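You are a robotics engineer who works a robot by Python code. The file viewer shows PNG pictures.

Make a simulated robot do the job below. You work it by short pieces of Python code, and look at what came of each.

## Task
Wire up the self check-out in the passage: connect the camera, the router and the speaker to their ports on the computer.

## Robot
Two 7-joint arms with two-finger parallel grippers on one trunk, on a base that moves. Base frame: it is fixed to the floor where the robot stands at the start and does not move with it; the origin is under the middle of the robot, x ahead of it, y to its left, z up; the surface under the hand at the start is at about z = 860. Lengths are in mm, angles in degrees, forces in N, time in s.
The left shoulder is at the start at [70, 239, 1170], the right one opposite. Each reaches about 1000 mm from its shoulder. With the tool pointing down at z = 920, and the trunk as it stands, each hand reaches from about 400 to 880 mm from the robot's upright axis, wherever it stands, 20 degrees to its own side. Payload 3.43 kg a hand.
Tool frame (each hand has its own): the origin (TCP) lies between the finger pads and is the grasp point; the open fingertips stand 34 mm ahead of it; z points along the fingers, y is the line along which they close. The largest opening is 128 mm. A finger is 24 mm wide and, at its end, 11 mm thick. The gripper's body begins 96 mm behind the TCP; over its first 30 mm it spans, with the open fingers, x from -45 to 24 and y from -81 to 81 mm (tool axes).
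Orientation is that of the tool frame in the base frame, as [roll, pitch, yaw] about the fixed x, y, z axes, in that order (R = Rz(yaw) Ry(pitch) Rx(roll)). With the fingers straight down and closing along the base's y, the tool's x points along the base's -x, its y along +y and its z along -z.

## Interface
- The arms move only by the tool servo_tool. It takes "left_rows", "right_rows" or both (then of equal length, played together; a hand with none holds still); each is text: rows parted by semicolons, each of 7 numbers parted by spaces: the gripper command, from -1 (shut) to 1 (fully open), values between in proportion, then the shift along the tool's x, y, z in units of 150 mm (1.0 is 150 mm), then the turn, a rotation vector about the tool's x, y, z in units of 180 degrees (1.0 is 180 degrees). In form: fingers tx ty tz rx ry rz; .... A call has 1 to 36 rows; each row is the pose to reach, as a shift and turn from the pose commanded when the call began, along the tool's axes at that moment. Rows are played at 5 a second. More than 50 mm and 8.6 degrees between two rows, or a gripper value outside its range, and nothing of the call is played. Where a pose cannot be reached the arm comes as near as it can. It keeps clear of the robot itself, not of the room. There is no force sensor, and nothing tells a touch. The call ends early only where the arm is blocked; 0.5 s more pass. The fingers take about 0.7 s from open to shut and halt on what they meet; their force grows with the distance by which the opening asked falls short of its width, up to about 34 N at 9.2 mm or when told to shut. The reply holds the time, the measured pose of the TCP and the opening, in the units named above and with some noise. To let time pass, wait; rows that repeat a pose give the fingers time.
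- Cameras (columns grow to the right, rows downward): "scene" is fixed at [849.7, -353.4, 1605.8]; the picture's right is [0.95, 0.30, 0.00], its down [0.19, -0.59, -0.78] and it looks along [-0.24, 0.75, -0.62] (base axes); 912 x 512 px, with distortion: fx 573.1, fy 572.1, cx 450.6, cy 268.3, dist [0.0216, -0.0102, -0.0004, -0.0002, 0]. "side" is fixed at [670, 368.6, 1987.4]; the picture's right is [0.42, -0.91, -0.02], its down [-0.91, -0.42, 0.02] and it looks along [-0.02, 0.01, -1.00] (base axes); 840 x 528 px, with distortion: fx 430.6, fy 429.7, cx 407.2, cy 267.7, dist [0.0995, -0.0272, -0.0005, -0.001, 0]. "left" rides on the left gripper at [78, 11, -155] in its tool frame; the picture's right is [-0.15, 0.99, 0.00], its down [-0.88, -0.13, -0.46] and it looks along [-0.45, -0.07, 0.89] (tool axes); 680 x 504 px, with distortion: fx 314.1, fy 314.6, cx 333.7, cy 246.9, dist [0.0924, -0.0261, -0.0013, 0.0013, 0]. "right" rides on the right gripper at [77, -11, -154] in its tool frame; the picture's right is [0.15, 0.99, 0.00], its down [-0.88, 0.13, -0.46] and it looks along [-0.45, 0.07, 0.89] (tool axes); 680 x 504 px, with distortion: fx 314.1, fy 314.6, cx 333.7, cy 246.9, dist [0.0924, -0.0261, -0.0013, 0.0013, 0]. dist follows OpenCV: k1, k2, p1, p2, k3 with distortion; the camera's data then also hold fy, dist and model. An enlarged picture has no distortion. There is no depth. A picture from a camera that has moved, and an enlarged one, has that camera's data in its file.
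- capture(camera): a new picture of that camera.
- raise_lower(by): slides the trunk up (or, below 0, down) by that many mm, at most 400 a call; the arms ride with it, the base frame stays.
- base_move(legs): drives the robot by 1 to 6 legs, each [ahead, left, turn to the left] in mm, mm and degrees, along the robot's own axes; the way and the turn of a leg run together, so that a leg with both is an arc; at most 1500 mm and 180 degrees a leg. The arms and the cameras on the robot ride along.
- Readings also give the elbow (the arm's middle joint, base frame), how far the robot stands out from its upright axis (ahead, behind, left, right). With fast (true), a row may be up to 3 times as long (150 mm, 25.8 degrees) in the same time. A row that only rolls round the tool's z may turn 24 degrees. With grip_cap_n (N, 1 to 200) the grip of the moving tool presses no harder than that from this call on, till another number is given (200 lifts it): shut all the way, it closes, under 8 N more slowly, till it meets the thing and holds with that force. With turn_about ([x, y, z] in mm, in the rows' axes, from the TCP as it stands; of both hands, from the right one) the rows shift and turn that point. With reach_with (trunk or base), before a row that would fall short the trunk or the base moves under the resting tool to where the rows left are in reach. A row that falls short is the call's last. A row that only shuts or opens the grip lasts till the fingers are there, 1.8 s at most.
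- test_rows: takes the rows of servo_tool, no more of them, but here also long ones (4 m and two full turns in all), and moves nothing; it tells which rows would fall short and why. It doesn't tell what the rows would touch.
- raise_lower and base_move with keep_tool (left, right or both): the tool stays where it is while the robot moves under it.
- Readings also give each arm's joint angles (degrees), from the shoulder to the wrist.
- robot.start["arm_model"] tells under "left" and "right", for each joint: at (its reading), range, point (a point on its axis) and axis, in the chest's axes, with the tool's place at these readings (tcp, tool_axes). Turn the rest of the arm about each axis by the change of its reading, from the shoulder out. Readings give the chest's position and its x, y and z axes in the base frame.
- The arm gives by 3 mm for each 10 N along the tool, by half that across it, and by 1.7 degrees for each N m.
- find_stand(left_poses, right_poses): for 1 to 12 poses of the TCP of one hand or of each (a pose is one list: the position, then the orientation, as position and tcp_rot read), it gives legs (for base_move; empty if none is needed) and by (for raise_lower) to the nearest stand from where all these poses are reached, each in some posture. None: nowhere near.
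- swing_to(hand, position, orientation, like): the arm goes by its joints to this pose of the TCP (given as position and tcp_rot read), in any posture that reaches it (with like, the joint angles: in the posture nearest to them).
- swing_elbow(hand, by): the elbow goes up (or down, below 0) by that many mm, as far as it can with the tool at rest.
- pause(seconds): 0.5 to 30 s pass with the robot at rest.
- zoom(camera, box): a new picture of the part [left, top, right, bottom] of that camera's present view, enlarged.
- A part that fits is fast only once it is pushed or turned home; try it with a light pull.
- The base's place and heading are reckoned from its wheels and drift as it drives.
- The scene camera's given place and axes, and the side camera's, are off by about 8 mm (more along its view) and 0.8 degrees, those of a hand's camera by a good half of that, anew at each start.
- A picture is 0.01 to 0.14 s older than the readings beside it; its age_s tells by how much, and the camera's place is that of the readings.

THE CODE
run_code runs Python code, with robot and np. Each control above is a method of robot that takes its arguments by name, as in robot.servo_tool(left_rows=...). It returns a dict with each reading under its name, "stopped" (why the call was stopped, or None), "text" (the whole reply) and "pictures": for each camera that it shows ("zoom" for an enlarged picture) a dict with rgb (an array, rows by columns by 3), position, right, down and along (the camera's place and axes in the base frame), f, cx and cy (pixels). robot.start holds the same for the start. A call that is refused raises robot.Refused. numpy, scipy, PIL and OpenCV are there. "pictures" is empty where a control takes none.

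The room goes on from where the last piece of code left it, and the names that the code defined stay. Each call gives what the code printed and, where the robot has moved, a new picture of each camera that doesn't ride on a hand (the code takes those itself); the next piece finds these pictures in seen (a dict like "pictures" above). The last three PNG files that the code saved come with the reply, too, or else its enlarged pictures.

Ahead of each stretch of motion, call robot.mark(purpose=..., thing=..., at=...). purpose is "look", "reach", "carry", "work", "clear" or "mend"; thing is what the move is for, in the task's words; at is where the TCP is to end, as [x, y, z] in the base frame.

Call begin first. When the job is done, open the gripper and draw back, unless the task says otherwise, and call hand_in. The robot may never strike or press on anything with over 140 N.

Request:
begin()

```text
The code runs in /workdir/runs/start0.
time: 0.0
left_position: [431.8, 570.9, 1255.8]
left_tcp_rot: [-179.9, -0.1, 180.0]
left_width: 128.0
left_joint angles: [111.7, 0.2, 62.5, 91.7, -114.7, -114.6, -102.7]
left_elbow: [464.6, 270.5, 1344.1]
right_position: [584.7, 80.8, 1294.6]
right_tcp_rot: [-179.9, 0.0, 180.0]
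right_width: 128.1
right_joint angles: [118.4, -2.5, -75.2, 58.4, 109.0, -115.0, 68.8]
right_elbow: [440.7, -190.1, 1377.7]
trunk travel left (down, up): [-650.0, 290.0]
robot x, y, heading: [1.6, 0.3, -0.4]
stands out: [637.0, 299.0, 652.0, 300.0]
chest position: [6.2, 2.4, 1168.4]
chest axes: [[1.0, 0.0, -0.0044], [0.0, 1.0, -0.0014], [0.0044, 0.0014, 1.0]]
at 0 s; pictures: scene, side
```

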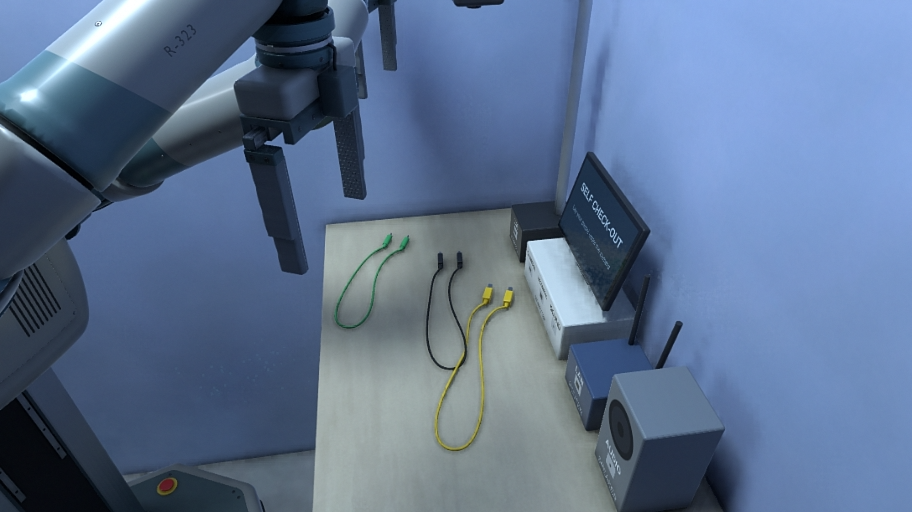

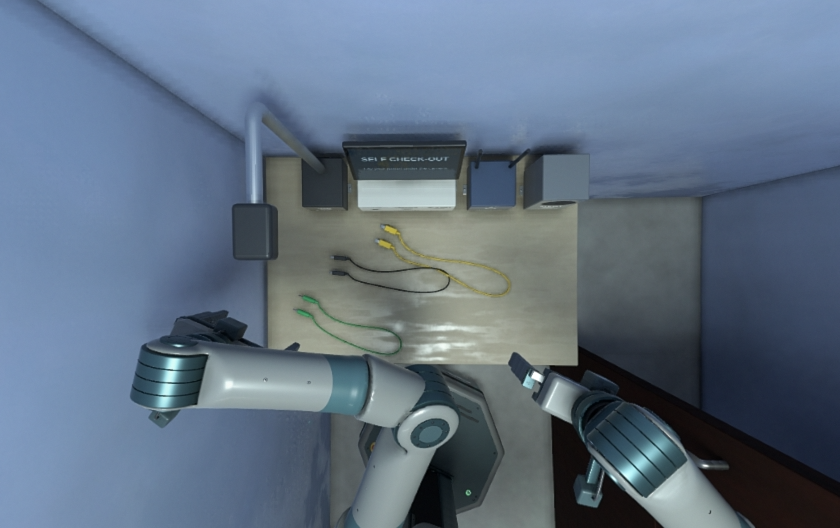

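```python
import json
print(robot.start.keys())
print(json.dumps(robot.start['arm_model'],default=lambda o:o.tolist()))
for k,v in robot.start['pictures'].items():
    print(k,{a:b for a,b in v.items() if a!='rgb'})
r=robot.zoom(camera='scene',box=[480,180,700,400])
r=robot.zoom(camera='side',box=[280,130,600,330])
r=robot.zoom(camera='scene',box=[360,210,540,330])
```

```text
dict_keys(['stopped', 'text', 'time', 'left_position', 'left_tcp_rot', 'left_width', 'left_joint angles', 'left_elbow', 'right_position', 'right_tcp_rot', 'right_width', 'right_joint angles', 'right_elbow', 'trunk travel left (down, up)', 'robot x, y, heading', 'stands out', 'chest position', 'chest axes', 'pictures', 'arm_model'])
{"left": {"at": [111.71, 0.18, 62.53, 91.67, -114.66, -114.63, -102.67], "range": [[-66.0, 170.0], [-23.0, 147.0], [-147.0, 147.0], [2.0, 144.0], [-164.0, 164.0], [-115.0, 115.0], [-172.0, 172.0]], "point": [[64.9, 161.6, 0.9], [64.9, 237.8, 1.0], [184.1, 238.1, 49.0], [456.5, 267.8, 175.2], [464.8, 364.2, 232.7], [418.6, 567.1, 328.1], [419.0, 567.2, 273.1]], "axis": [[0.0, -1.0, -0.0014], [-0.374, -0.0013, 0.9274], [-0.9274, -0.0026, -0.374], [-0.3305, -0.4624, 0.8228], [0.2021, -0.8862, -0.4169], [0.9757, 0.2188, 0.0077], [-0.0075, -0.0019, 1.0]], "slides": [false, false, false, false, false, false, false], "tcp": [420.3, 567.5, 92.1], "tool_axes": [[-1.0, 0.0005, -0.0075], [0.0005, 1.0, 0.0019], [0.0075, 0.0019, -1.0]]}, "right": {"at": [118.43, -2.46, -75.16, 58.36, 108.98, -115.03, 68.82], "range": [[-66.0, 170.0], [-23.0, 147.0], [-147.0, 147.0], [2.0, 144.0], [-164.0, 164.0], [-115.0, 115.0], [-172.0, 172.0]], "point": [[64.9, -164.9, 0.4], [64.9, -241.1, 0.3], [177.6, -235.7, 61.9], [435.2, -191.5, 212.5], [497.2, -115.9, 268.3], [571.4, 77.3, 366.0], [571.8, 77.4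, 311.0]], "axis": [[0.0, -1.0, -0.0014], [0.48, 0.0012, -0.8773], [0.8765, 0.0422, 0.4796], [-0.4543, -0.257, 0.853], [0.3242, 0.8441, 0.4271], [0.9324, -0.3614, 0.0065], [0.0076, 0.0017, -1.0]], "slides": [false, false, false, false, false, false, false], "tcp": [573.2, 77.7, 130.0], "tool_axes": [[-1.0, 0.0002, -0.0076], [0.0002, 1.0, 0.0017], [0.0076, 0.0017, -1.0]]}}
scene {'position': array([ 849.7, -353.4, 1605.8]), 'right': array([0.9529, 0.3033, 0.    ]), 'down': array([ 0.188 , -0.5906, -0.7848]), 'along': array([-0.238 ,  0.7478, -0.6198]), 'f': 573.1, 'cx': 450.6, 'cy': 268.3, 'fy': 572.1, 'dist': array([ 0.0216, -0.0102, -0.0004, -0.0002,  0.    ]), 'model': 'radial', 'age_s': 0.018}
right {'position': array([ 507.4,   71.1, 1448.4]), 'right': array([-0.1454,  0.9893, -0.0023]), 'down': array([0.8809, 0.1306, 0.4549]), 'along': array([ 0.4504,  0.064 , -0.8905]), 'f': 314.1, 'cx': 333.7, 'cy': 246.9, 'fy': 314.6, 'dist': array([ 0.0924, -0.0261, -0.0013,  0.0013,  0.    ]), 'model': 'radial', 'age_s': 0.042}
left {'position': array([ 353.8,  583.2, 1412.4]), 'right': array([ 0.1443,  0.9896, -0.0019]), 'down': array([ 0.8805, -0.1275,  0.4564]), 'along': array([ 0.4514, -0.0676, -0.8897]), 'f': 314.1, 'cx': 333.7, 'cy': 246.9, 'fy': 314.6, 'dist': array([ 0.0924, -0.0261, -0.0013,  0.0013,  0.    ]), 'model': 'radial', 'age_s': 0.043}
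side {'position': array([ 670. ,  368.6, 1987.4]), 'right': array([ 0.4222, -0.9063, -0.0178]), 'down': array([-0.9062, -0.4224,  0.0169]), 'along': array([-0.0228,  0.009 , -0.9997]), 'f': 430.6, 'cx': 407.2, 'cy': 267.7, 'fy': 429.7, 'dist': array([ 0.0995, -0.0272, -0.0005, -0.001 ,  0.    ]), 'model': 'radial', 'age_s': 0.041}
at 0 s; pictures: 002_zoom.png, 003_zoom.png, 004_zoom.png
```

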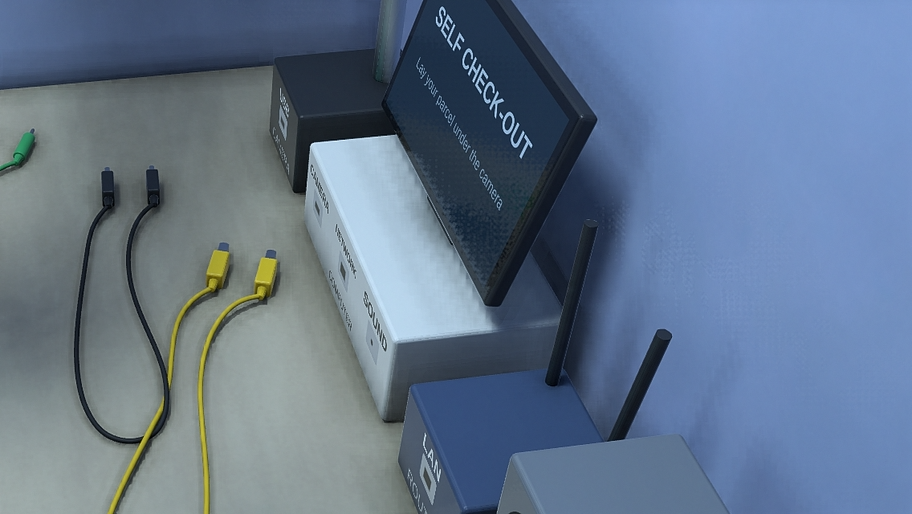

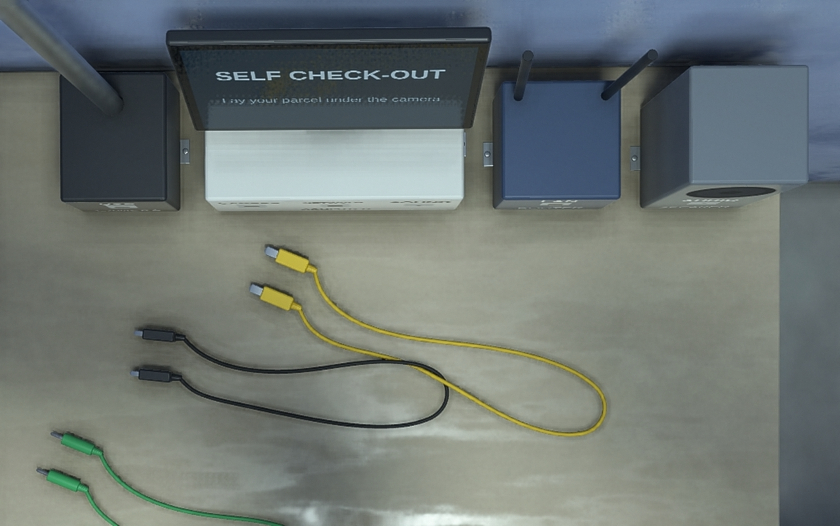

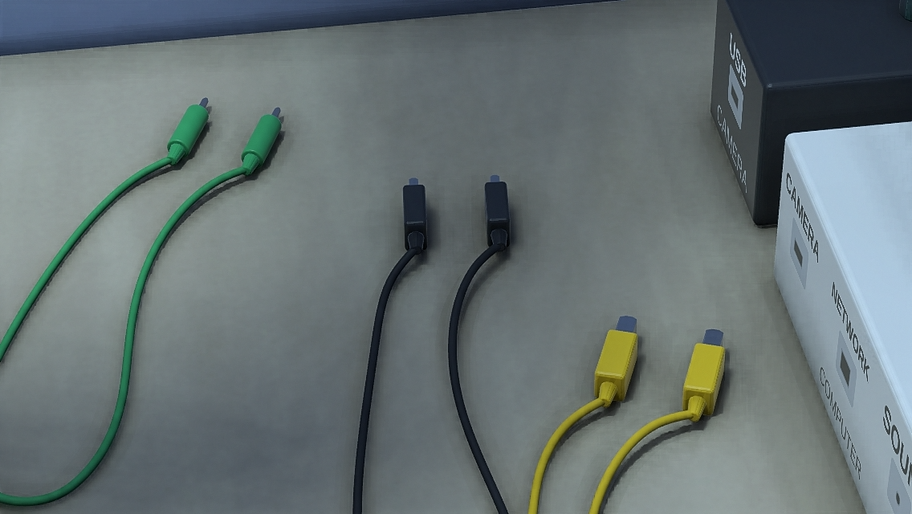

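```python
import cv2
from PIL import Image
from scipy.spatial.transform import Rotation as Rot
np.set_printoptions(precision=2,suppress=True,linewidth=160)
def save(p,name):
    Image.fromarray(p['rgb'] if isinstance(p,dict) else p).save(name)
def ray(p,uv):
    uv=np.array(uv,float)
    K=np.array([[p['f'],0,p['cx']],[0,p.get('fy',p['f']),p['cy']],[0,0,1]])
    d=p.get('dist',None)
    d=np.zeros(5) if d is None else np.array(d,float)
    n=cv2.undistortPoints(uv.reshape(1,1,2),K,d).ravel()
    v=np.array(p['right'])*n[0]+np.array(p['down'])*n[1]+np.array(p['along'])
    return np.array(p['position'],float),v/np.linalg.norm(v)
def proj(p,X):
    X=np.array(X,float)-p['position']
    c=np.array([X@p['right'],X@p['down'],X@p['along']]).T.reshape(-1,3)
    K=np.array([[p['f'],0,p['cx']],[0,p.get('fy',p['f']),p['cy']],[0,0,1]])
    d=p.get('dist',None)
    d=np.zeros(5) if d is None else np.array(d,float)
    return cv2.projectPoints(c,np.zeros(3),np.zeros(3),K,d)[0].reshape(-1,2).squeeze()
def onz(p,uv,z):
    o,v=ray(p,uv); return o+v*(z-o[2])/v[2]
def tri(*obs):
    A=np.zeros((3,3));b=np.zeros(3);rs=[]
    for p,uv in obs:
        o,v=ray(p,uv);M=np.eye(3)-np.outer(v,v);A+=M;b+=M@o;rs.append((o,M))
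    X=np.linalg.solve(A,b)
    return X,[round(float(np.linalg.norm(M@(X-o))),2) for o,M in rs]
S0=robot.start['pictures']
l=robot.capture(camera='left')['pictures']['left'];r=robot.capture(camera='right')['pictures']['right']
save(l,'l.png');save(r,'r.png')
```

```text
at 0 s; pictures: l.png, r.png
```

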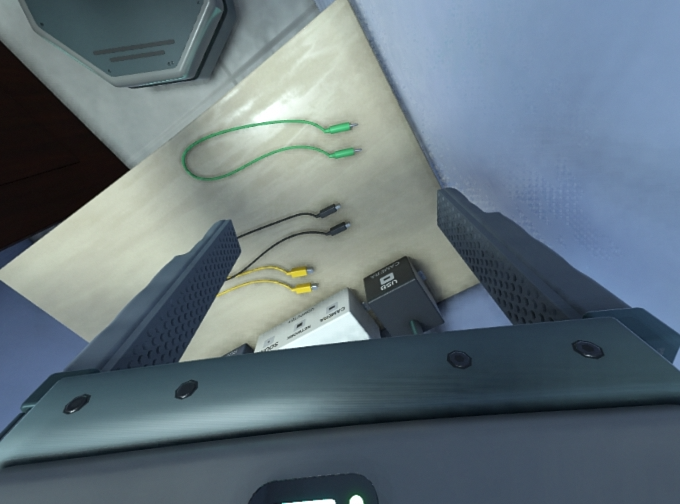

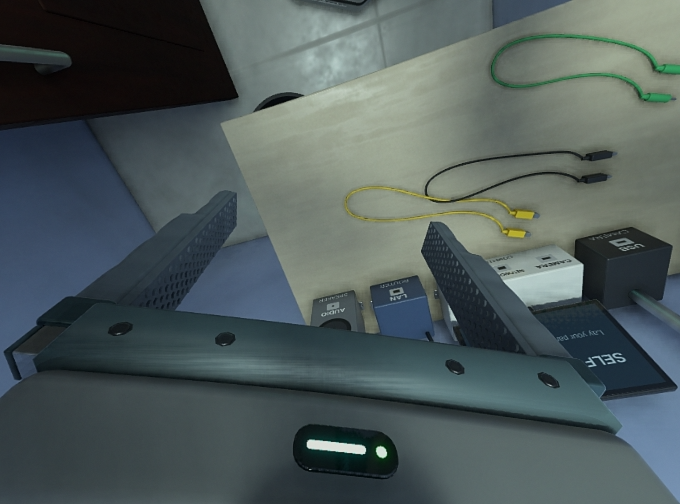

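```python
def Z(cam,box,name=None):
    p=robot.zoom(camera=cam,box=[int(round(b)) for b in box])['pictures']['zoom']
    if name: save(p,name)
    return p
zr1=Z('right',[470,180,680,335],'a.png')
zr2=Z('right',[290,240,450,360],'b.png')
zl1=Z('left',[240,220,450,375],'c.png')
print({a:b for a,b in zr1.items() if a!='rgb'},zr1['rgb'].shape)
```

```text
{'position': array([ 507.4,   71.1, 1448.4]), 'right': array([-0.15,  0.99, -0.  ]), 'down': array([0.88, 0.13, 0.45]), 'along': array([ 0.45,  0.06, -0.89]), 'f': 1051.1, 'cx': -423.3, 'cy': 218.5, 'age_s': 0.042} (507, 680, 3)
at 0 s; pictures: a.png, b.png, c.png
```

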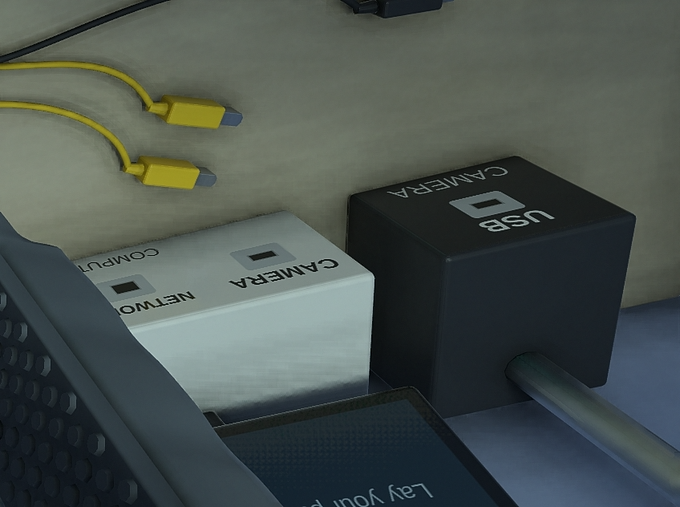

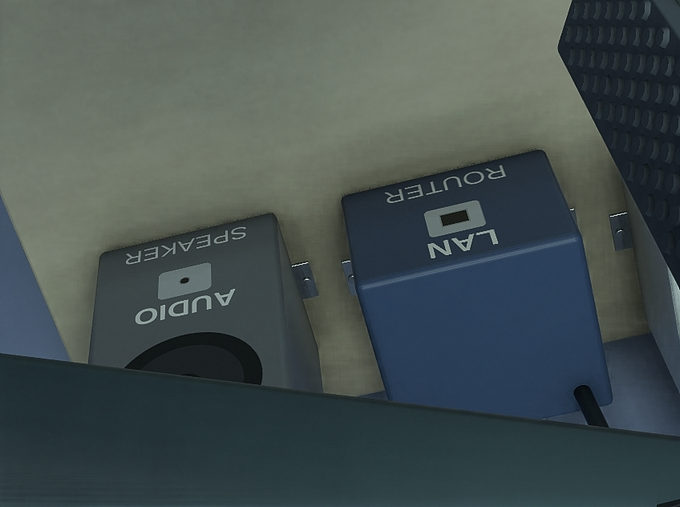

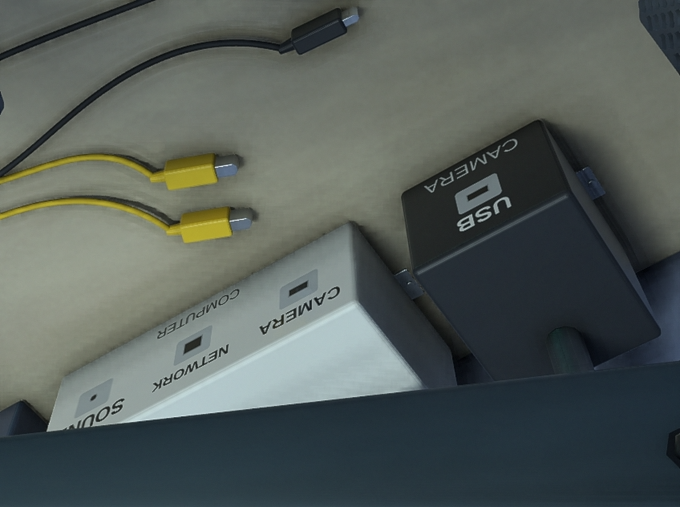

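```python
print('camUSB',tri((zr1,(487,204)),(zl1,(479,192))))
print('compCAM',tri((zr1,(262,256)),(zl1,(298,288))))
print('compNET',tri((zr1,(124,288)),(zl1,(192,343))))
print('ytip1',tri((zr1,(241,118)),(zl1,(238,165))))
print('ytip2',tri((zr1,(215,180)),(zl1,(252,218))))
print('camboxcorner bottom',tri((zr1,(517,156)),(zl1,(540,121))))
print('camboxcorner top',tri((zr1,(634,217)),(zl1,(570,193))))
print('compcorner bottom',tri((zr1,(285,212)),(zl1,(351,223))))
print('compcorner top',tri((zr1,(373,275)),(zl1,(357,303))))
sd=S0['side'];sc=S0['scene']
for uv in [(267,157),(267,364),(577,365),(577,200)]:
    print(uv,onz(sd,uv,860))
for uv in [(326,225),(313,510),(510,209)]:
    print(uv,onz(sc,uv,860))
print('r corner',onz(r,(222,124),860), 'l corner',onz(l,(0,269),860))
zs1=Z('side',[320,215,410,290],'a.png')
zs2=Z('side',[285,285,365,335],'b.png')
zs3=Z('scene',[510,230,660,490],'c.png')
```

```text
camUSB (array([699.42, 637.11, 894.42]), [0.5, 0.5])
compCAM (array([751.05, 520.03, 897.76]), [0.29, 0.29])
compNET (array([783.99, 446.3 , 898.75]), [0.38, 0.38])
ytip1 (array([678.08, 493.22, 864.46]), [0.55, 0.55])
ytip2 (array([718.86, 495.17, 863.99]), [0.71, 0.71])
camboxcorner bottom (array([681.33, 682.73, 850.63]), [0.25, 0.25])
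camboxcorner top (array([682.16, 682.95, 931.88]), [0.36, 0.36])
compcorner bottom (array([738.33, 556.72, 853.06]), [0.09, 0.09])
compcorner top (array([737.36, 556.97, 935.14]), [0.7, 0.7])
(267, 157) [750.87 827.2  860.  ]
(267, 364) [262.01 603.49 860.  ]
(577, 365) [ 601.6  -121.93  860.  ]
(577, 200) [984.58  58.65 860.  ]
(326, 225) [238.8  613.39 860.  ]
(313, 510) [546.15 -18.36 860.  ]
(510, 209) [629.83 810.52 860.  ]
r corner [ 598.63 -111.58  860.  ] l corner [ 589.9  -103.69  860.  ]
at 0 s; pictures: a.png, b.png, c.png
```

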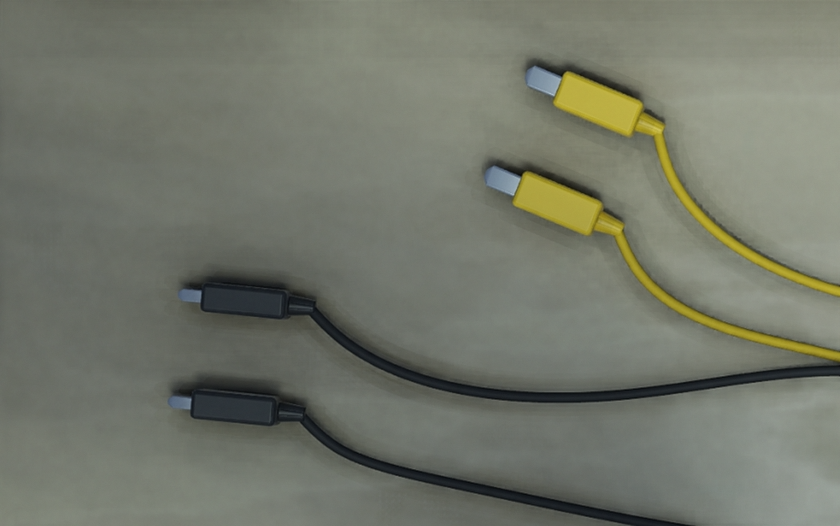

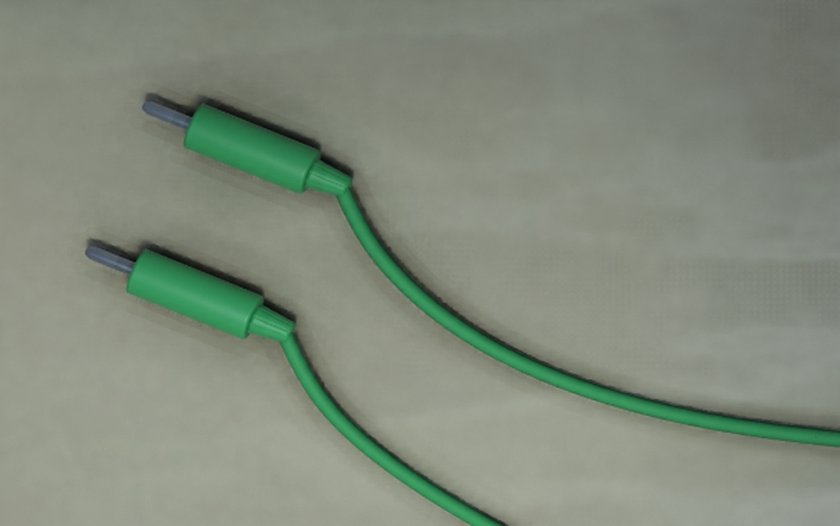

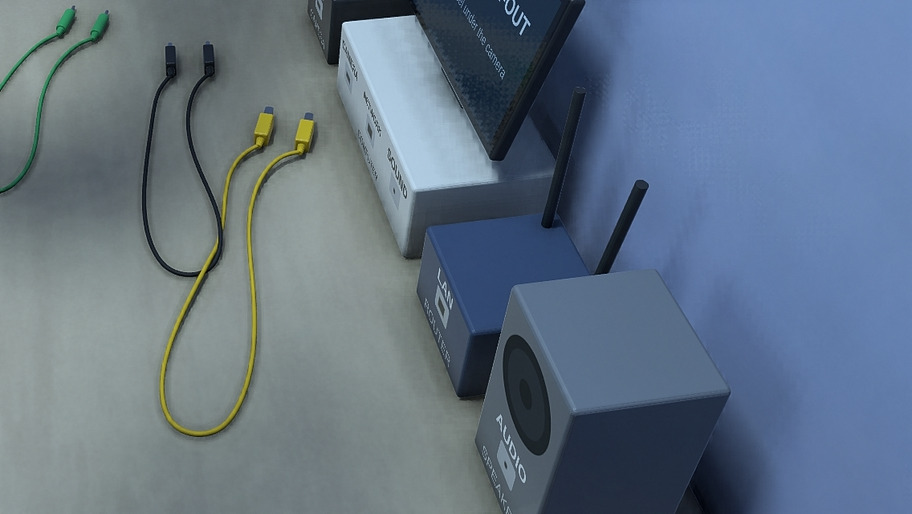

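```python
TH=np.radians(24.8)
U=np.array([np.cos(TH),np.sin(TH),0]);V=np.array([-np.sin(TH),np.cos(TH),0]);W=np.array([0,0,1.])
RT=np.array([U,V,W]).T
def T(X): return np.array(X)@RT      # base -> table axes
def B(x): return np.array(x)@RT.T
print('ports',[T(x) for x in [[699.42,637.11,894.42],[751.05,520.03,897.76],[783.99,446.3,898.75]]])
print('router',tri((zr2,(454,218)),(zs3,(443,306))),'spk',tri((zr2,(185,280)),(zs3,(506,465))))
print('sound',tri((zl1,(93,397)),(zs3,(394,190))), 'net',tri((zl1,(192,343)),(zs3,(371,130))))
for uv in [(267,157),(267,364),(577,365),(577,200)]: print('table',T(onz(sd,uv,852)))
for uv in [(330,420),(330,520),(553,520),(553,370),(702,200),(702,400)]: print('floor',uv,T(onz(sd,uv,0)))
for uv in [(358,450),(503,455),(480,510),(480,395),(440,372)]: print('base',uv,T(onz(sd,uv,250)))
za=Z('scene',[400,0,620,130],'a.png')
zb=Z('side',[200,80,400,280],'b.png')
zc=Z('side',[300,340,760,528],'c.png')
print(T(sd['position']),T(sc['position']))
t=robot.test_rows(left_rows='0 0 0 0.3 0 0 0')
print(t)
```

```text
ports [array([902.15, 284.98, 894.42]), array([899.91, 157.04, 897.76]), array([898.89,  76.29, 898.75])]
router (array([858.14, 251.62, 922.35]), [4.22, 4.22]) spk (array([918.24, 130.95, 915.54]), [4.05, 4.05])
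sound (array([802.86, 379.58, 916.78]), [0.93, 0.93]) net (array([768.73, 451.14, 917.13]), [0.29, 0.29])
table [1030.48  438.67  852.  ]
table [489.05 440.66 852.  ]
table [ 493.08 -365.98  852.  ]
table [ 919.48 -362.67  852.  ]
floor (330, 420) [ 26.95 440.93   0.  ]
floor (330, 520) [-418.53  434.64    0.  ]
floor (553, 520) [-399.62 -567.45    0.  ]
floor (553, 370) [ 265.82 -574.93    0.  ]
floor (702, 200) [ 1030.48 -1203.15     0.  ]
floor (702, 400) [  149.96 -1210.69     0.  ]
base (358, 450) [  1.21 278.83 250.  ]
base (503, 455) [ -10.29 -298.43  250.  ]
base (480, 510) [-224.59 -206.53  250.  ]
base (480, 395) [ 223.67 -208.78  250.  ]
base (440, 372) [313.24 -48.98 250.  ]
[ 762.82   53.57 1987.4 ] [ 623.1  -677.22 1605.8 ]
{'stopped': None, 'text': 'every row is in reach', 'every row is in reach': '', 'pictures': {}}
at 0 s; pictures: scene, side, a.png, b.png, c.png
```

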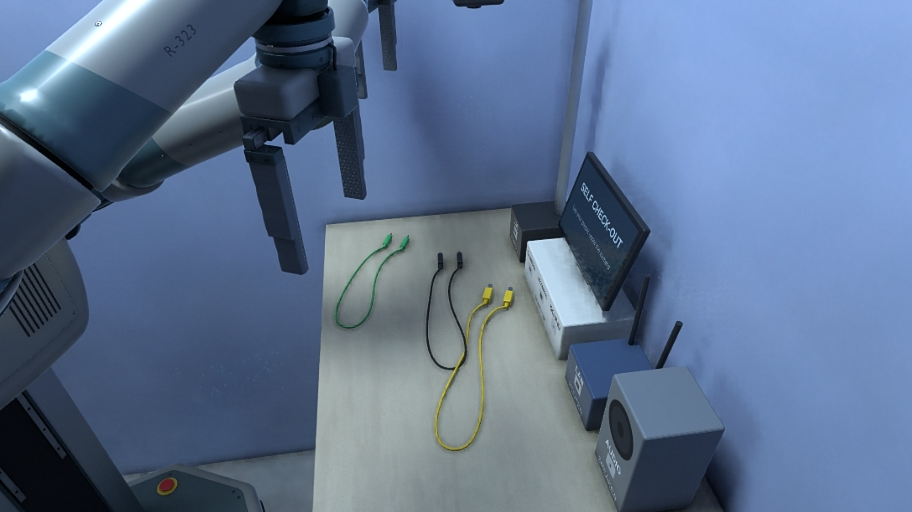

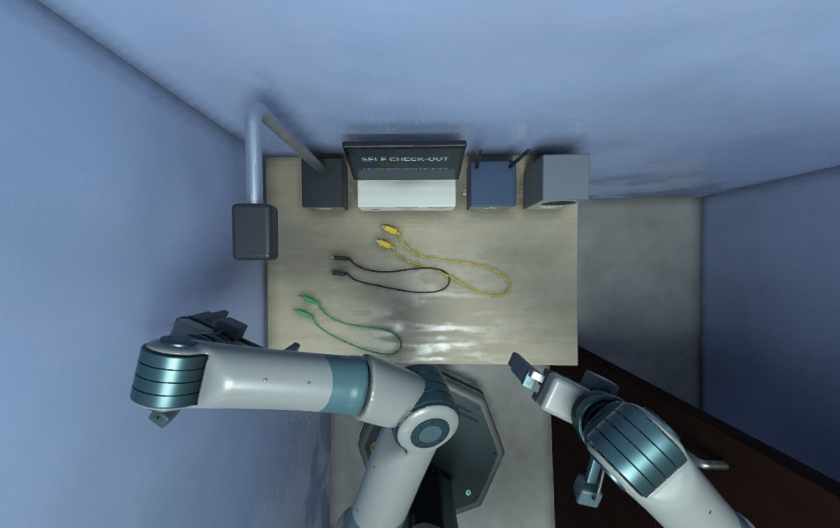

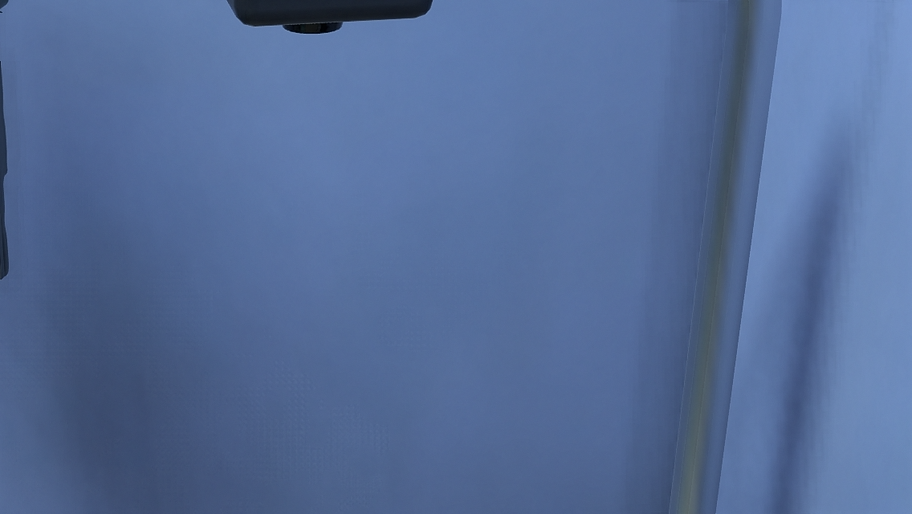

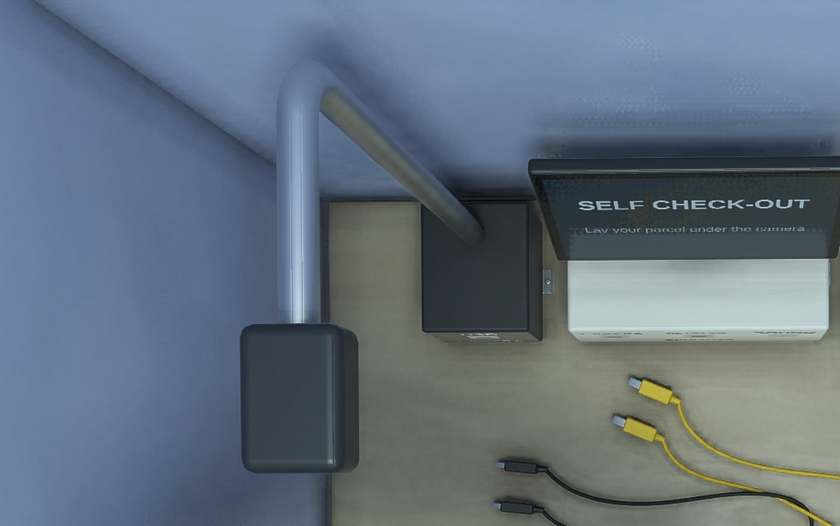

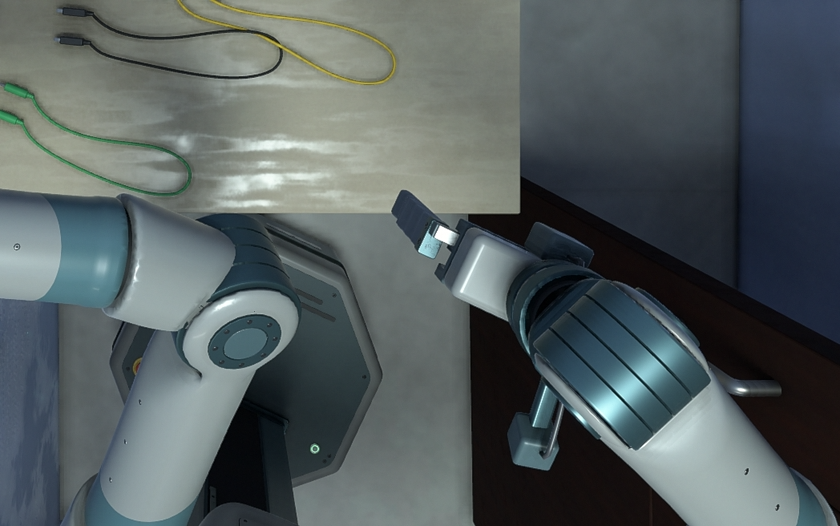

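```python
from scipy.optimize import least_squares
AM=robot.start['arm_model']
def fk(h,q,cp=None,ca=None):
    m=AM[h];R=np.eye(3);t=np.zeros(3);pts=[]
    for i in range(7):
        p=np.array(m['point'][i]);a=np.array(m['axis'][i]);a=a/np.linalg.norm(a)
        pts.append(R@p+t)
        Ri=Rot.from_rotvec(a*np.radians(q[i]-m['at'][i])).as_matrix()
        t=R@(p-Ri@p)+t;R=R@Ri
    P=R@np.array(m['tcp'])+t;A=R@np.array(m['tool_axes']).T
    if cp is None: cp=CP;ca=CA
    return ca@P+cp,ca@A,np.array(pts)@ca.T+cp
CP=np.array(robot.start['chest position']);CA=np.array(robot.start['chest axes']).T
print(fk('left',robot.start['left_joint angles'])[0],fk('right',robot.start['right_joint angles'])[0])
def ik(h,P,A,q0,cp=None,ca=None,w=0.02):
    rg=np.array(AM[h]['range']);q0=np.clip(np.array(q0,float),rg[:,0]+.01,rg[:,1]-.01)
    def f(q):
        p,a,_=fk(h,q,cp,ca)
        return np.r_[p-P,200*Rot.from_matrix(a@A.T).as_rotvec(),w*(q-q0)]
    s=least_squares(f,q0,bounds=(rg[:,0],rg[:,1]))
    return s.x,np.linalg.norm(s.fun[:6])
def ori(head,tilt):
    # head: plug direction in table axes (deg), tilt: fingers lean forward; camera on the cable side
    h=TH+np.radians(head);t=np.radians(tilt)
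    d=np.array([np.cos(h),np.sin(h),0])
    z=d*np.sin(t)-W*np.cos(t);x=-d*np.cos(t)-W*np.sin(t)
    return np.array([x,np.cross(z,x),z]).T
def eul(A): return Rot.from_matrix(A).as_euler('xyz',degrees=True)
def mat(e): return Rot.from_euler('xyz',e,degrees=True).as_matrix()
pl={}
for n,p,a,b in [('yA',zs1,(562,85),(636,118)),('yB',zs1,(519,187),(596,219)),('kA',zs1,(203,297),(288,303)),('kB',zs1,(192,404),(277,411)),('gA',zs2,(194,125),(313,171)),('gB',zs2,(137,271),(256,317))]:
    A_=T(onz(p,a,864));B_=T(onz(p,b,864));d=A_-B_
    pl[n]=((A_+B_)/2,np.degrees(np.arctan2(d[1],d[0])));print(n,pl[n],np.linalg.norm(d))
ports={'USB':283,'CAM':157,'NET':76,'SND':-5,'LAN':-140,'AUD':-280}
for sh in [(0,0,0),(100,-40,0),(100,-40,-100)]:
    cp=CP+B(sh);print(sh)
    q=robot.start['left_joint angles']
    for n,pn in [('yA','NET'),('yB','LAN'),('kA','USB'),('kB','CAM'),('gA','SND'),('gB','AUD')]:
        for lab,c,hd in [(n,pl[n][0],pl[n][1]),(pn,np.array([880,ports[pn],897]),0)]:
            A=ori(hd,20);P=B(c)-28*A[:,2]
            q,e=ik('left',P,A,q,cp,CA);pts=fk('left',q,cp,CA)[2]
            print(lab,round(e,1),q.round(),'elb',T(pts[3]).round(),'wr',T(pts[5]).round())
```

```text
[ 426.47  570.24 1257.85] [ 579.77   80.74 1295.16]
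yA (array([843.28, 116.71, 864.  ]), np.float64(66.12347726258237)) 30.16808099634948
yB (array([805.5 , 132.09, 864.  ]), np.float64(67.60861813277077)) 31.0729550320704
kA (array([769.04, 248.6 , 864.  ]), np.float64(86.14667425025593)) 31.894053571219644
kB (array([728.89, 252.71, 864.  ]), np.float64(85.51194781387092)) 31.9432496029326
gA (array([660.73, 328.84, 864.  ]), np.float64(69.14967125067221)) 31.88648892837414
gB (array([624.17, 343.16, 864.  ]), np.float64(69.17067602937209)) 31.91127246924458
(0, 0, 0)
yA 0.0 [ 78. -19.  76.  71. -89. -80.  41.] elb [ 490.  -82. 1089.] wr [ 807.   34. 1112.]
NET 0.0 [ 78. -18.  73.  79. -65. -84. -33.] elb [ 493.  -78. 1092.] wr [ 790.   76. 1145.]
yB 0.0 [ 73. -22.  69.  82. -84. -85.  36.] elb [ 469.  -94. 1058.] wr [ 771.   49. 1112.]
LAN 0.0 [ 73. -23.  52.  57. -59. -86.   1.] elb [ 462. -107. 1070.] wr [ 790. -140. 1145.]
kA 0.0 [ 66. -11.  62.  88. -78. -96.  42.] elb [ 500.  -29. 1010.] wr [ 763.  159. 1112.]
USB 0.0 [  65.    6.   56.   80.  -41. -103.  -39.] elb [ 550.   89. 1006.] wr [ 790.  283. 1145.]
kB 0.0 [  58.  -11.   53.   97.  -72. -104.   38.] elb [480. -20. 962.] wr [ 722.  163. 1112.]
CAM 0.0 [  62.   -2.   45.   81.  -39. -104.  -26.] elb [520.  30. 985.] wr [ 790.  157. 1145.]
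gA 0.0 [  52.   -7.   55.  115.  -64. -108.    7.] elb [470.  16. 920.] wr [ 629.  245. 1112.]
SND 0.0 [ 66. -15.  45.  74. -48. -96. -13.] elb [ 482.  -60. 1017.] wr [ 790.   -5. 1145.]
gB 0.0 [  55.  -10.   62.  122.  -66. -104.   -2.] elb [471.  -3. 936.] wr [ 592.  259. 1112.]
AUD 8.6 [ 86. -16.  56.  10. -68. -72.  33.] elb [ 509.  -70. 1154.] wr [ 780. -272. 1143.]
(100, -40, 0)
yA 0.0 [ 62. -23.  57.  98. -75. -95.  26.] elb [ 538. -135.  995.] wr [ 807.   34. 1112.]
NET 0.0 [  59.  -17.   49.  103.  -49. -108.  -37.] elb [557. -99. 973.] wr [ 790.   76. 1145.]
yB 0.0 [  56.  -22.   50.  106.  -72. -102.   24.] elb [ 524. -121.  956.] wr [ 771.   49. 1112.]
LAN 0.0 [  54.  -23.   25.   88.  -43. -108.   -3.] elb [ 509. -135.  957.] wr [ 790. -140. 1145.]
kA 0.0 [  49.   -7.   46.  109.  -66. -115.   32.] elb [561. -17. 905.] wr [ 763.  159. 1112.]
USB 0.0 [  58.    5.   57.  101.  -39. -115.  -51.] elb [628.  52. 959.] wr [ 790.  283. 1145.]
kB 0.0 [  52.  -13.   53.  117.  -72. -109.   23.] elb [550. -59. 922.] wr [ 722.  163. 1112.]
CAM 0.0 [  55.   -6.   47.  104.  -41. -115.  -39.] elb [588. -25. 944.] wr [ 790.  157. 1145.]
gA 0.0 [  48.   -6.   60.  132.  -63. -113.  -10.] elb [559.  -6. 895.] wr [ 629.  245. 1112.]
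SND 0.0 [  57.  -22.   43.  100.  -50. -106.  -26.] elb [ 528. -128.  970.] wr [ 790.   -5. 1145.]
gB 0.0 [  50.   -6.   66.  137.  -63. -111.  -18.] elb [566.  -6. 903.] wr [ 592.  259. 1112.]
AUD 0.0 [  59.  -23.   12.   67.  -35. -104.   20.] elb [ 520. -147.  989.] wr [ 790. -280. 1145.]
(100, -40, -100)
yA 0.0 [ 73. -23.  57.  98. -84. -99.  21.] elb [ 561. -145.  964.] wr [ 807.   34. 1112.]
NET 0.0 [  73.  -19.   53.  102.  -63. -109.  -43.] elb [ 583. -123.  966.] wr [ 790.   76. 1145.]
yB 0.0 [  67.  -22.   49.  106.  -82. -106.   18.] elb [ 555. -136.  928.] wr [ 771.   49. 1112.]
LAN 3.1 [  64.  -23.   26.   87.  -48. -115.   -6.] elb [ 538. -148.  919.] wr [ 790. -140. 1144.]
kA 0.0 [  62.   -7.   47.  110.  -80. -115.   22.] elb [606. -42. 889.] wr [ 763.  159. 1112.]
USB 0.0 [  74.    4.   59.  100.  -56. -115.  -60.] elb [664.  26. 965.] wr [ 790.  283. 1145.]
kB 0.0 [  63.  -10.   50.  118.  -84. -112.   14.] elb [596. -63. 894.] wr [ 722.  163. 1112.]
CAM 0.0 [  71.   -9.   52.  103.  -58. -115.  -49.] elb [621. -61. 949.] wr [ 790.  157. 1145.]
gA 0.0 [  64.   -4.   57.  132.  -80. -112.  -22.] elb [623. -16. 897.] wr [ 629.  245. 1112.]
SND 0.0 [  69.  -23.   45.   99.  -60. -111.  -31.] elb [ 554. -146.  948.] wr [ 790.   -5. 1145.]
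gB 0.0 [  65.   -2.   59.  138.  -81. -111.  -30.] elb [631.  -4. 903.] wr [ 592.  259. 1112.]
AUD 0.0 [  68.  -23.   13.   65.  -35. -112.   19.] elb [ 543. -157.  949.] wr [ 790. -280. 1145.]
at 0 s; pictures: none, as the robot has not moved
```

```python
def ik_sw(h,P,A,q0,sw,cp,ca):
    # sw: elbow swivel about the shoulder-wrist line, 0 = up, + = to the left
    rg=np.array(AM[h]['range']);q0=np.clip(np.array(q0,float),rg[:,0]+.01,rg[:,1]-.01)
    def f(q):
        p,a,pts=fk(h,q,cp,ca)
        return np.r_[p-P,200*Rot.from_matrix(a@A.T).as_rotvec(),0.3*(swiv(pts)-sw)]
    s=least_squares(f,q0,bounds=(rg[:,0],rg[:,1]))
    return s.x,np.linalg.norm(s.fun[:6])
def swiv(pts):
    n=pts[5]-pts[1];n/=np.linalg.norm(n);up=W-n*(W@n);up/=np.linalg.norm(up);lf=np.cross(up,n)
    e=pts[3]-pts[1];return np.degrees(np.arctan2(e@lf,e@up))
print('now',swiv(fk('left',robot.start['left_joint angles'])[2]))
Rb=Rot.from_euler('z',-20,degrees=True).as_matrix()
cp=Rb@CP;ca=Rb@CA
print('right',T(fk('right',robot.start['right_joint angles'],cp,ca)[2]).round())
for sw in (-40,0):
    q=robot.start['left_joint angles'];print('sw',sw)
    for n,pn in [('yA','NET'),('yB','LAN'),('kA','USB'),('kB','CAM'),('gA','SND'),('gB','AUD')]:
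        for lab,c,hd in [(n,pl[n][0],pl[n][1]),(pn,np.array([880,ports[pn],897]),0)]:
            A=ori(hd,20);P=B(c)-28*A[:,2]
            q,e=ik_sw('left',P,A,q,sw,cp,ca);pts=fk('left',q,cp,ca)[2]
            print(lab,round(e,1),q.round(),'elb',T(pts[3]).round(),'wr',T(pts[5]).round(),round(swiv(pts)))
a=Z('scene',[225,0,385,290],'a.png')
b=Z('left',[190,170,290,270],'b.png')
c=Z('left',[300,100,380,170],'c.png')
```

```text
now -96.64364612555333
right [[ -64. -165. 1169.]
 [-118. -219. 1169.]
 [ -34. -295. 1230.]
 [ 181. -446. 1379.]
 [ 279. -436. 1434.]
 [ 468. -351. 1531.]
 [ 468. -351. 1476.]]
sw -40
yA 0.0 [ 114.   10.  131.   89. -142.  -34.   49.] elb [ 566.  -86. 1317.] wr [ 807.   34. 1112.] -40
NET 0.0 [ 118.   11.  128.   94. -102.  -36.  -54.] elb [ 561.  -69. 1348.] wr [ 790.   76. 1145.] -40
yB 0.0 [ 116.    8.  131.   97. -137.  -30.   43.] elb [ 556.  -92. 1332.] wr [ 771.   49. 1112.] -40
LAN 0.0 [ 114.   -3.  137.   81. -122.  -35.  -14.] elb [ 503. -164. 1323.] wr [ 790. -140. 1145.] -40
kA 0.0 [ 117.   18.  126.  100. -139.  -31.   50.] elb [ 588.  -25. 1336.] wr [ 763.  159. 1112.] -40
USB 0.0 [ 121.   30.  117.   89. -101.  -43.  -72.] elb [ 611.   71. 1339.] wr [ 790.  283. 1145.] -40
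kB 0.0 [ 119.   16.  125.  108. -130.  -26.   40.] elb [ 579.  -32. 1349.] wr [ 722.  163. 1112.] -40
CAM 0.0 [119.  18. 124.  94. -99. -38. -64.] elb [ 584.  -19. 1348.] wr [ 790.  157. 1145.] -40
gA 0.0 [123.  23. 118. 123. -82. -22. -34.] elb [ 589.   24. 1366.] wr [ 629.  245. 1112.] -40
SND 0.0 [ 117.    5.  132.   92. -107.  -34.  -41.] elb [ 537. -111. 1343.] wr [ 790.   -5. 1145.] -40
gB 0.0 [124.  25. 116. 128. -70. -24. -50.] elb [ 591.   40. 1370.] wr [ 592.  259. 1112.] -40
AUD 0.0 [ 108.   -7.  140.   60. -140.  -44.   15.] elb [ 490. -195. 1278.] wr [ 790. -280. 1145.] -40
sw 0
yA 0.8 [ 119.   16.  140.   89. -164.  -30.   65.] elb [ 575.  -42. 1347.] wr [ 806.   35. 1112.] -27
NET 0.2 [ 132.   26.  147.   94. -153.  -15.  -19.] elb [ 573.   53. 1404.] wr [ 790.   76. 1145.] -9
yB 0.8 [ 122.   15.  140.   97. -164.  -24.   64.] elb [ 566.  -39. 1367.] wr [ 771.   50. 1112.] -26
LAN 0.2 [ 119.    2.  147.   81. -141.  -29.   -3.] elb [ 520. -128. 1349.] wr [ 790. -140. 1145.] -27
kA 0.8 [ 125.   24.  133.  100. -164.  -25.   71.] elb [ 588.   28. 1370.] wr [ 763.  159. 1112.] -27
USB 0.0 [ 146.   45.  134.   89. -163.  -18.  -32.] elb [ 571.  221. 1395.] wr [ 790.  283. 1145.] 0
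kB 0.7 [ 128.   23.  132.  108. -164.  -19.   69.] elb [ 578.   31. 1389.] wr [ 721.  163. 1112.] -25
CAM 0.1 [ 138.   35.  144.   94. -164.  -14.  -18.] elb [ 577.  131. 1407.] wr [ 790.  157. 1145.] -3
gA 0.0 [153.  40. 128. 123. -98.  16. -31.] elb [ 540.  218. 1438.] wr [ 629.  245. 1112.] 0
SND 0.3 [ 126.   15.  147.   92. -140.  -20.  -20.] elb [ 556.  -31. 1389.] wr [ 790.   -5. 1145.] -18
gB 0.5 [ 149.   37.  123.  128.   43.  -10. -172.] elb [ 546.  190. 1440.] wr [ 591.  259. 1112.] -9
AUD 0.2 [ 110.   -5.  147.   60.   30.   41. -160.] elb [ 501. -181. 1290.] wr [ 790. -280. 1145.] -32
at 0 s; pictures: a.png, b.png, c.png
```

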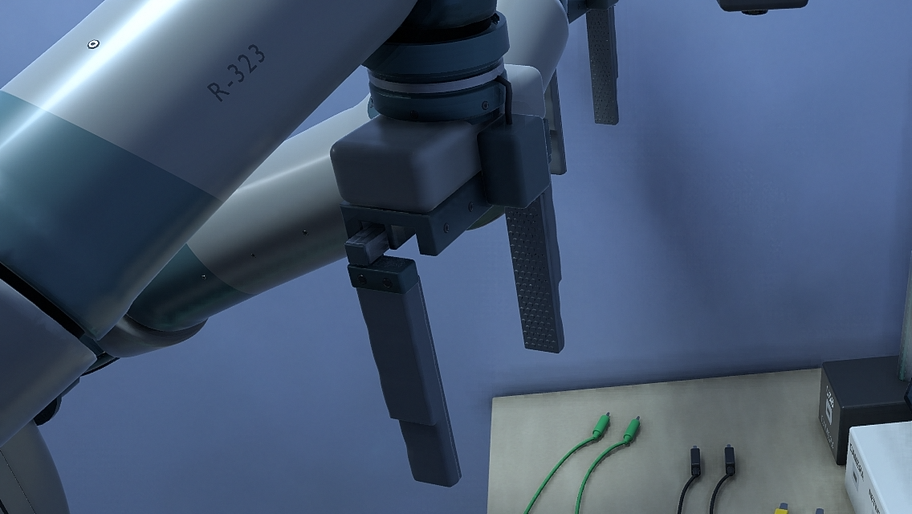

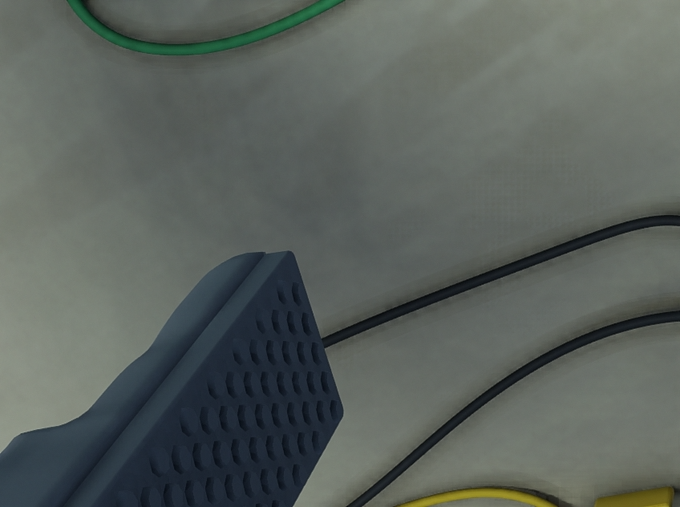

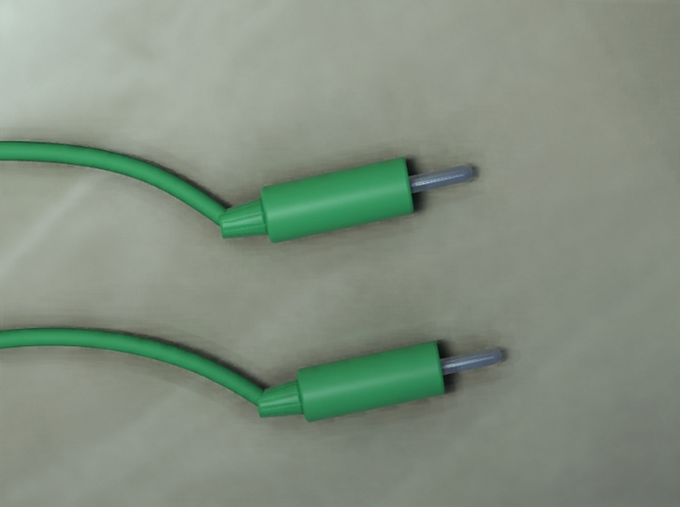

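```python
np.set_printoptions(precision=4)
for i in range(4):
    c=robot.capture(camera='left');p=c['pictures']['left'];print(p['position'],p['right'],p['along'])
print(c['text'],c.keys())
print(robot.start['left_position'],robot.start['left_tcp_rot'])
np.set_printoptions(precision=2)
def grid(p,name,box=None,scale=1,step=50,marks=None):
    im=p['rgb'] if isinstance(p,dict) else p
    x0,y0=(0,0) if box is None else box[:2]
    if box is not None: im=im[box[1]:box[3],box[0]:box[2]]
    im=cv2.resize(im,None,fx=scale,fy=scale,interpolation=cv2.INTER_CUBIC) if scale!=1 else im.copy()
    if marks is not None:
        for m in np.array(marks).reshape(-1,2):
            c=((m-[x0,y0]+.5)*scale-.5);cv2.circle(im,tuple((c*16).round().astype(int)),24,(255,0,0),-1,cv2.LINE_AA,4)
    save(im,name);return im
fl1=Z('left',[200,200,280,260]);fl2=Z('left',[400,170,480,230])
def tool2w(rd,h,x): return np.array(rd[h+'_position'])+np.array(x)@mat(rd[h+'_tcp_rot']).T
grid(fl1,'a.png',marks=proj(fl1,tool2w(robot.start,'left',[[12,-64,34],[-12,-64,34],[12,-75,34]])))
grid(fl2,'b.png',marks=proj(fl2,tool2w(robot.start,'left',[[12,64,34],[-12,64,34],[12,75,34]])))
print(fl1['f'],fl1['cx'],fl1['cy'])
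```

```text
[ 353.8  583.2 1412.4] [ 0.1443  0.9896 -0.0019] [ 0.4514 -0.0676 -0.8897]
[ 353.8  583.2 1412.4] [ 0.1443  0.9896 -0.0019] [ 0.4514 -0.0676 -0.8897]
[ 353.8  583.2 1412.4] [ 0.1443  0.9896 -0.0019] [ 0.4514 -0.0676 -0.8897]
[ 353.8  583.2 1412.4] [ 0.1443  0.9896 -0.0019] [ 0.4514 -0.0676 -0.8897]
taken dict_keys(['stopped', 'text', 'taken', 'pictures'])
[431.8, 570.9, 1255.8] [-179.9, -0.1, 180.0]
2666.3 1126.6 395.6
at 0 s; pictures: a.png, b.png
```

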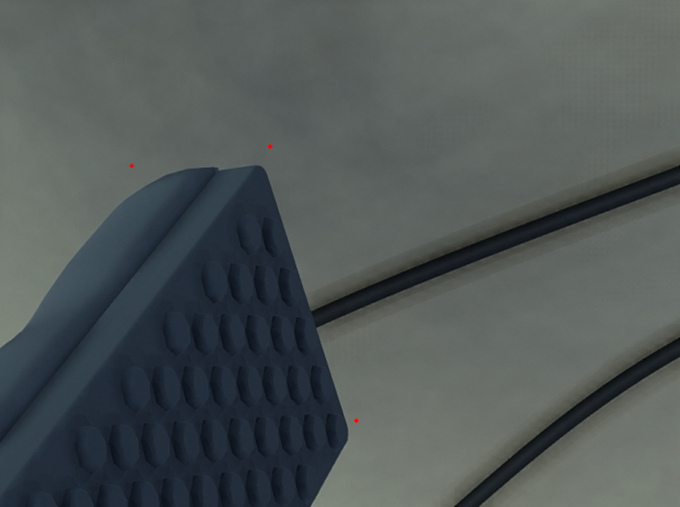

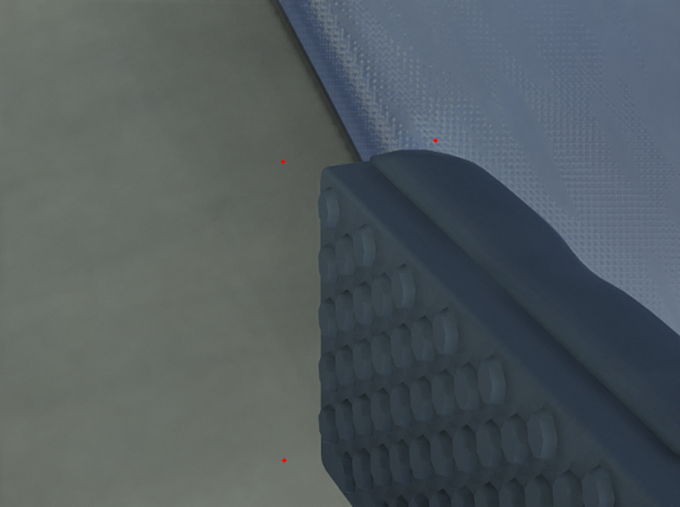

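```python
# a few last close views from the start stand (free)
Z0={'r_ports':Z('right',[490,215,650,290]),'r_plugs':Z('right',[490,135,630,245]),'r_green':Z('right',[600,50,680,115]),
    'l_ports':Z('left',[255,255,410,360]),'l_yel':Z('left',[270,250,340,305]),'l_blk':Z('left',[300,190,370,245]),'l_grn':Z('left',[310,110,380,170])}
robot.mark(purpose='reach',thing='network cable plug',at=robot.start['left_position'])
R1=robot.base_move(legs=[[0,0,-22]],keep_tool='left')
print(R1['text'])
```

```text
time: 3.8
left_position: [433.0, 570.4, 1256.1]
left_tcp_rot: [-179.9, -0.2, 179.8]
left_width: 128.0
left_joint angles: [122.5, 23.6, 54.8, 96.0, -122.6, -105.0, -111.4]
left_elbow: [516.4, 257.4, 1391.7]
right_position: [571.9, -144.2, 1294.4]
right_tcp_rot: [-179.9, -0.1, 157.7]
right_width: 128.1
right_joint angles: [118.4, -2.4, -75.2, 58.2, 109.0, -115.1, 68.6]
right_elbow: [339.5, -342.0, 1380.6]
trunk travel left (down, up): [-650.0, 290.0]
robot x, y, heading: [0.1, -0.1, -22.5]
stands out: [637.0, 299.0, 771.0, 299.0]
chest position: [4.4, 2.0, 1169.6]
chest axes: [[0.9261, -0.3774, -0.0035], [0.3774, 0.9261, -0.0023], [0.0041, 0.0008, 1.0]]
at 4 s; pictures: scene, side, 031_zoom.png, 032_zoom.png, 033_zoom.png
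```

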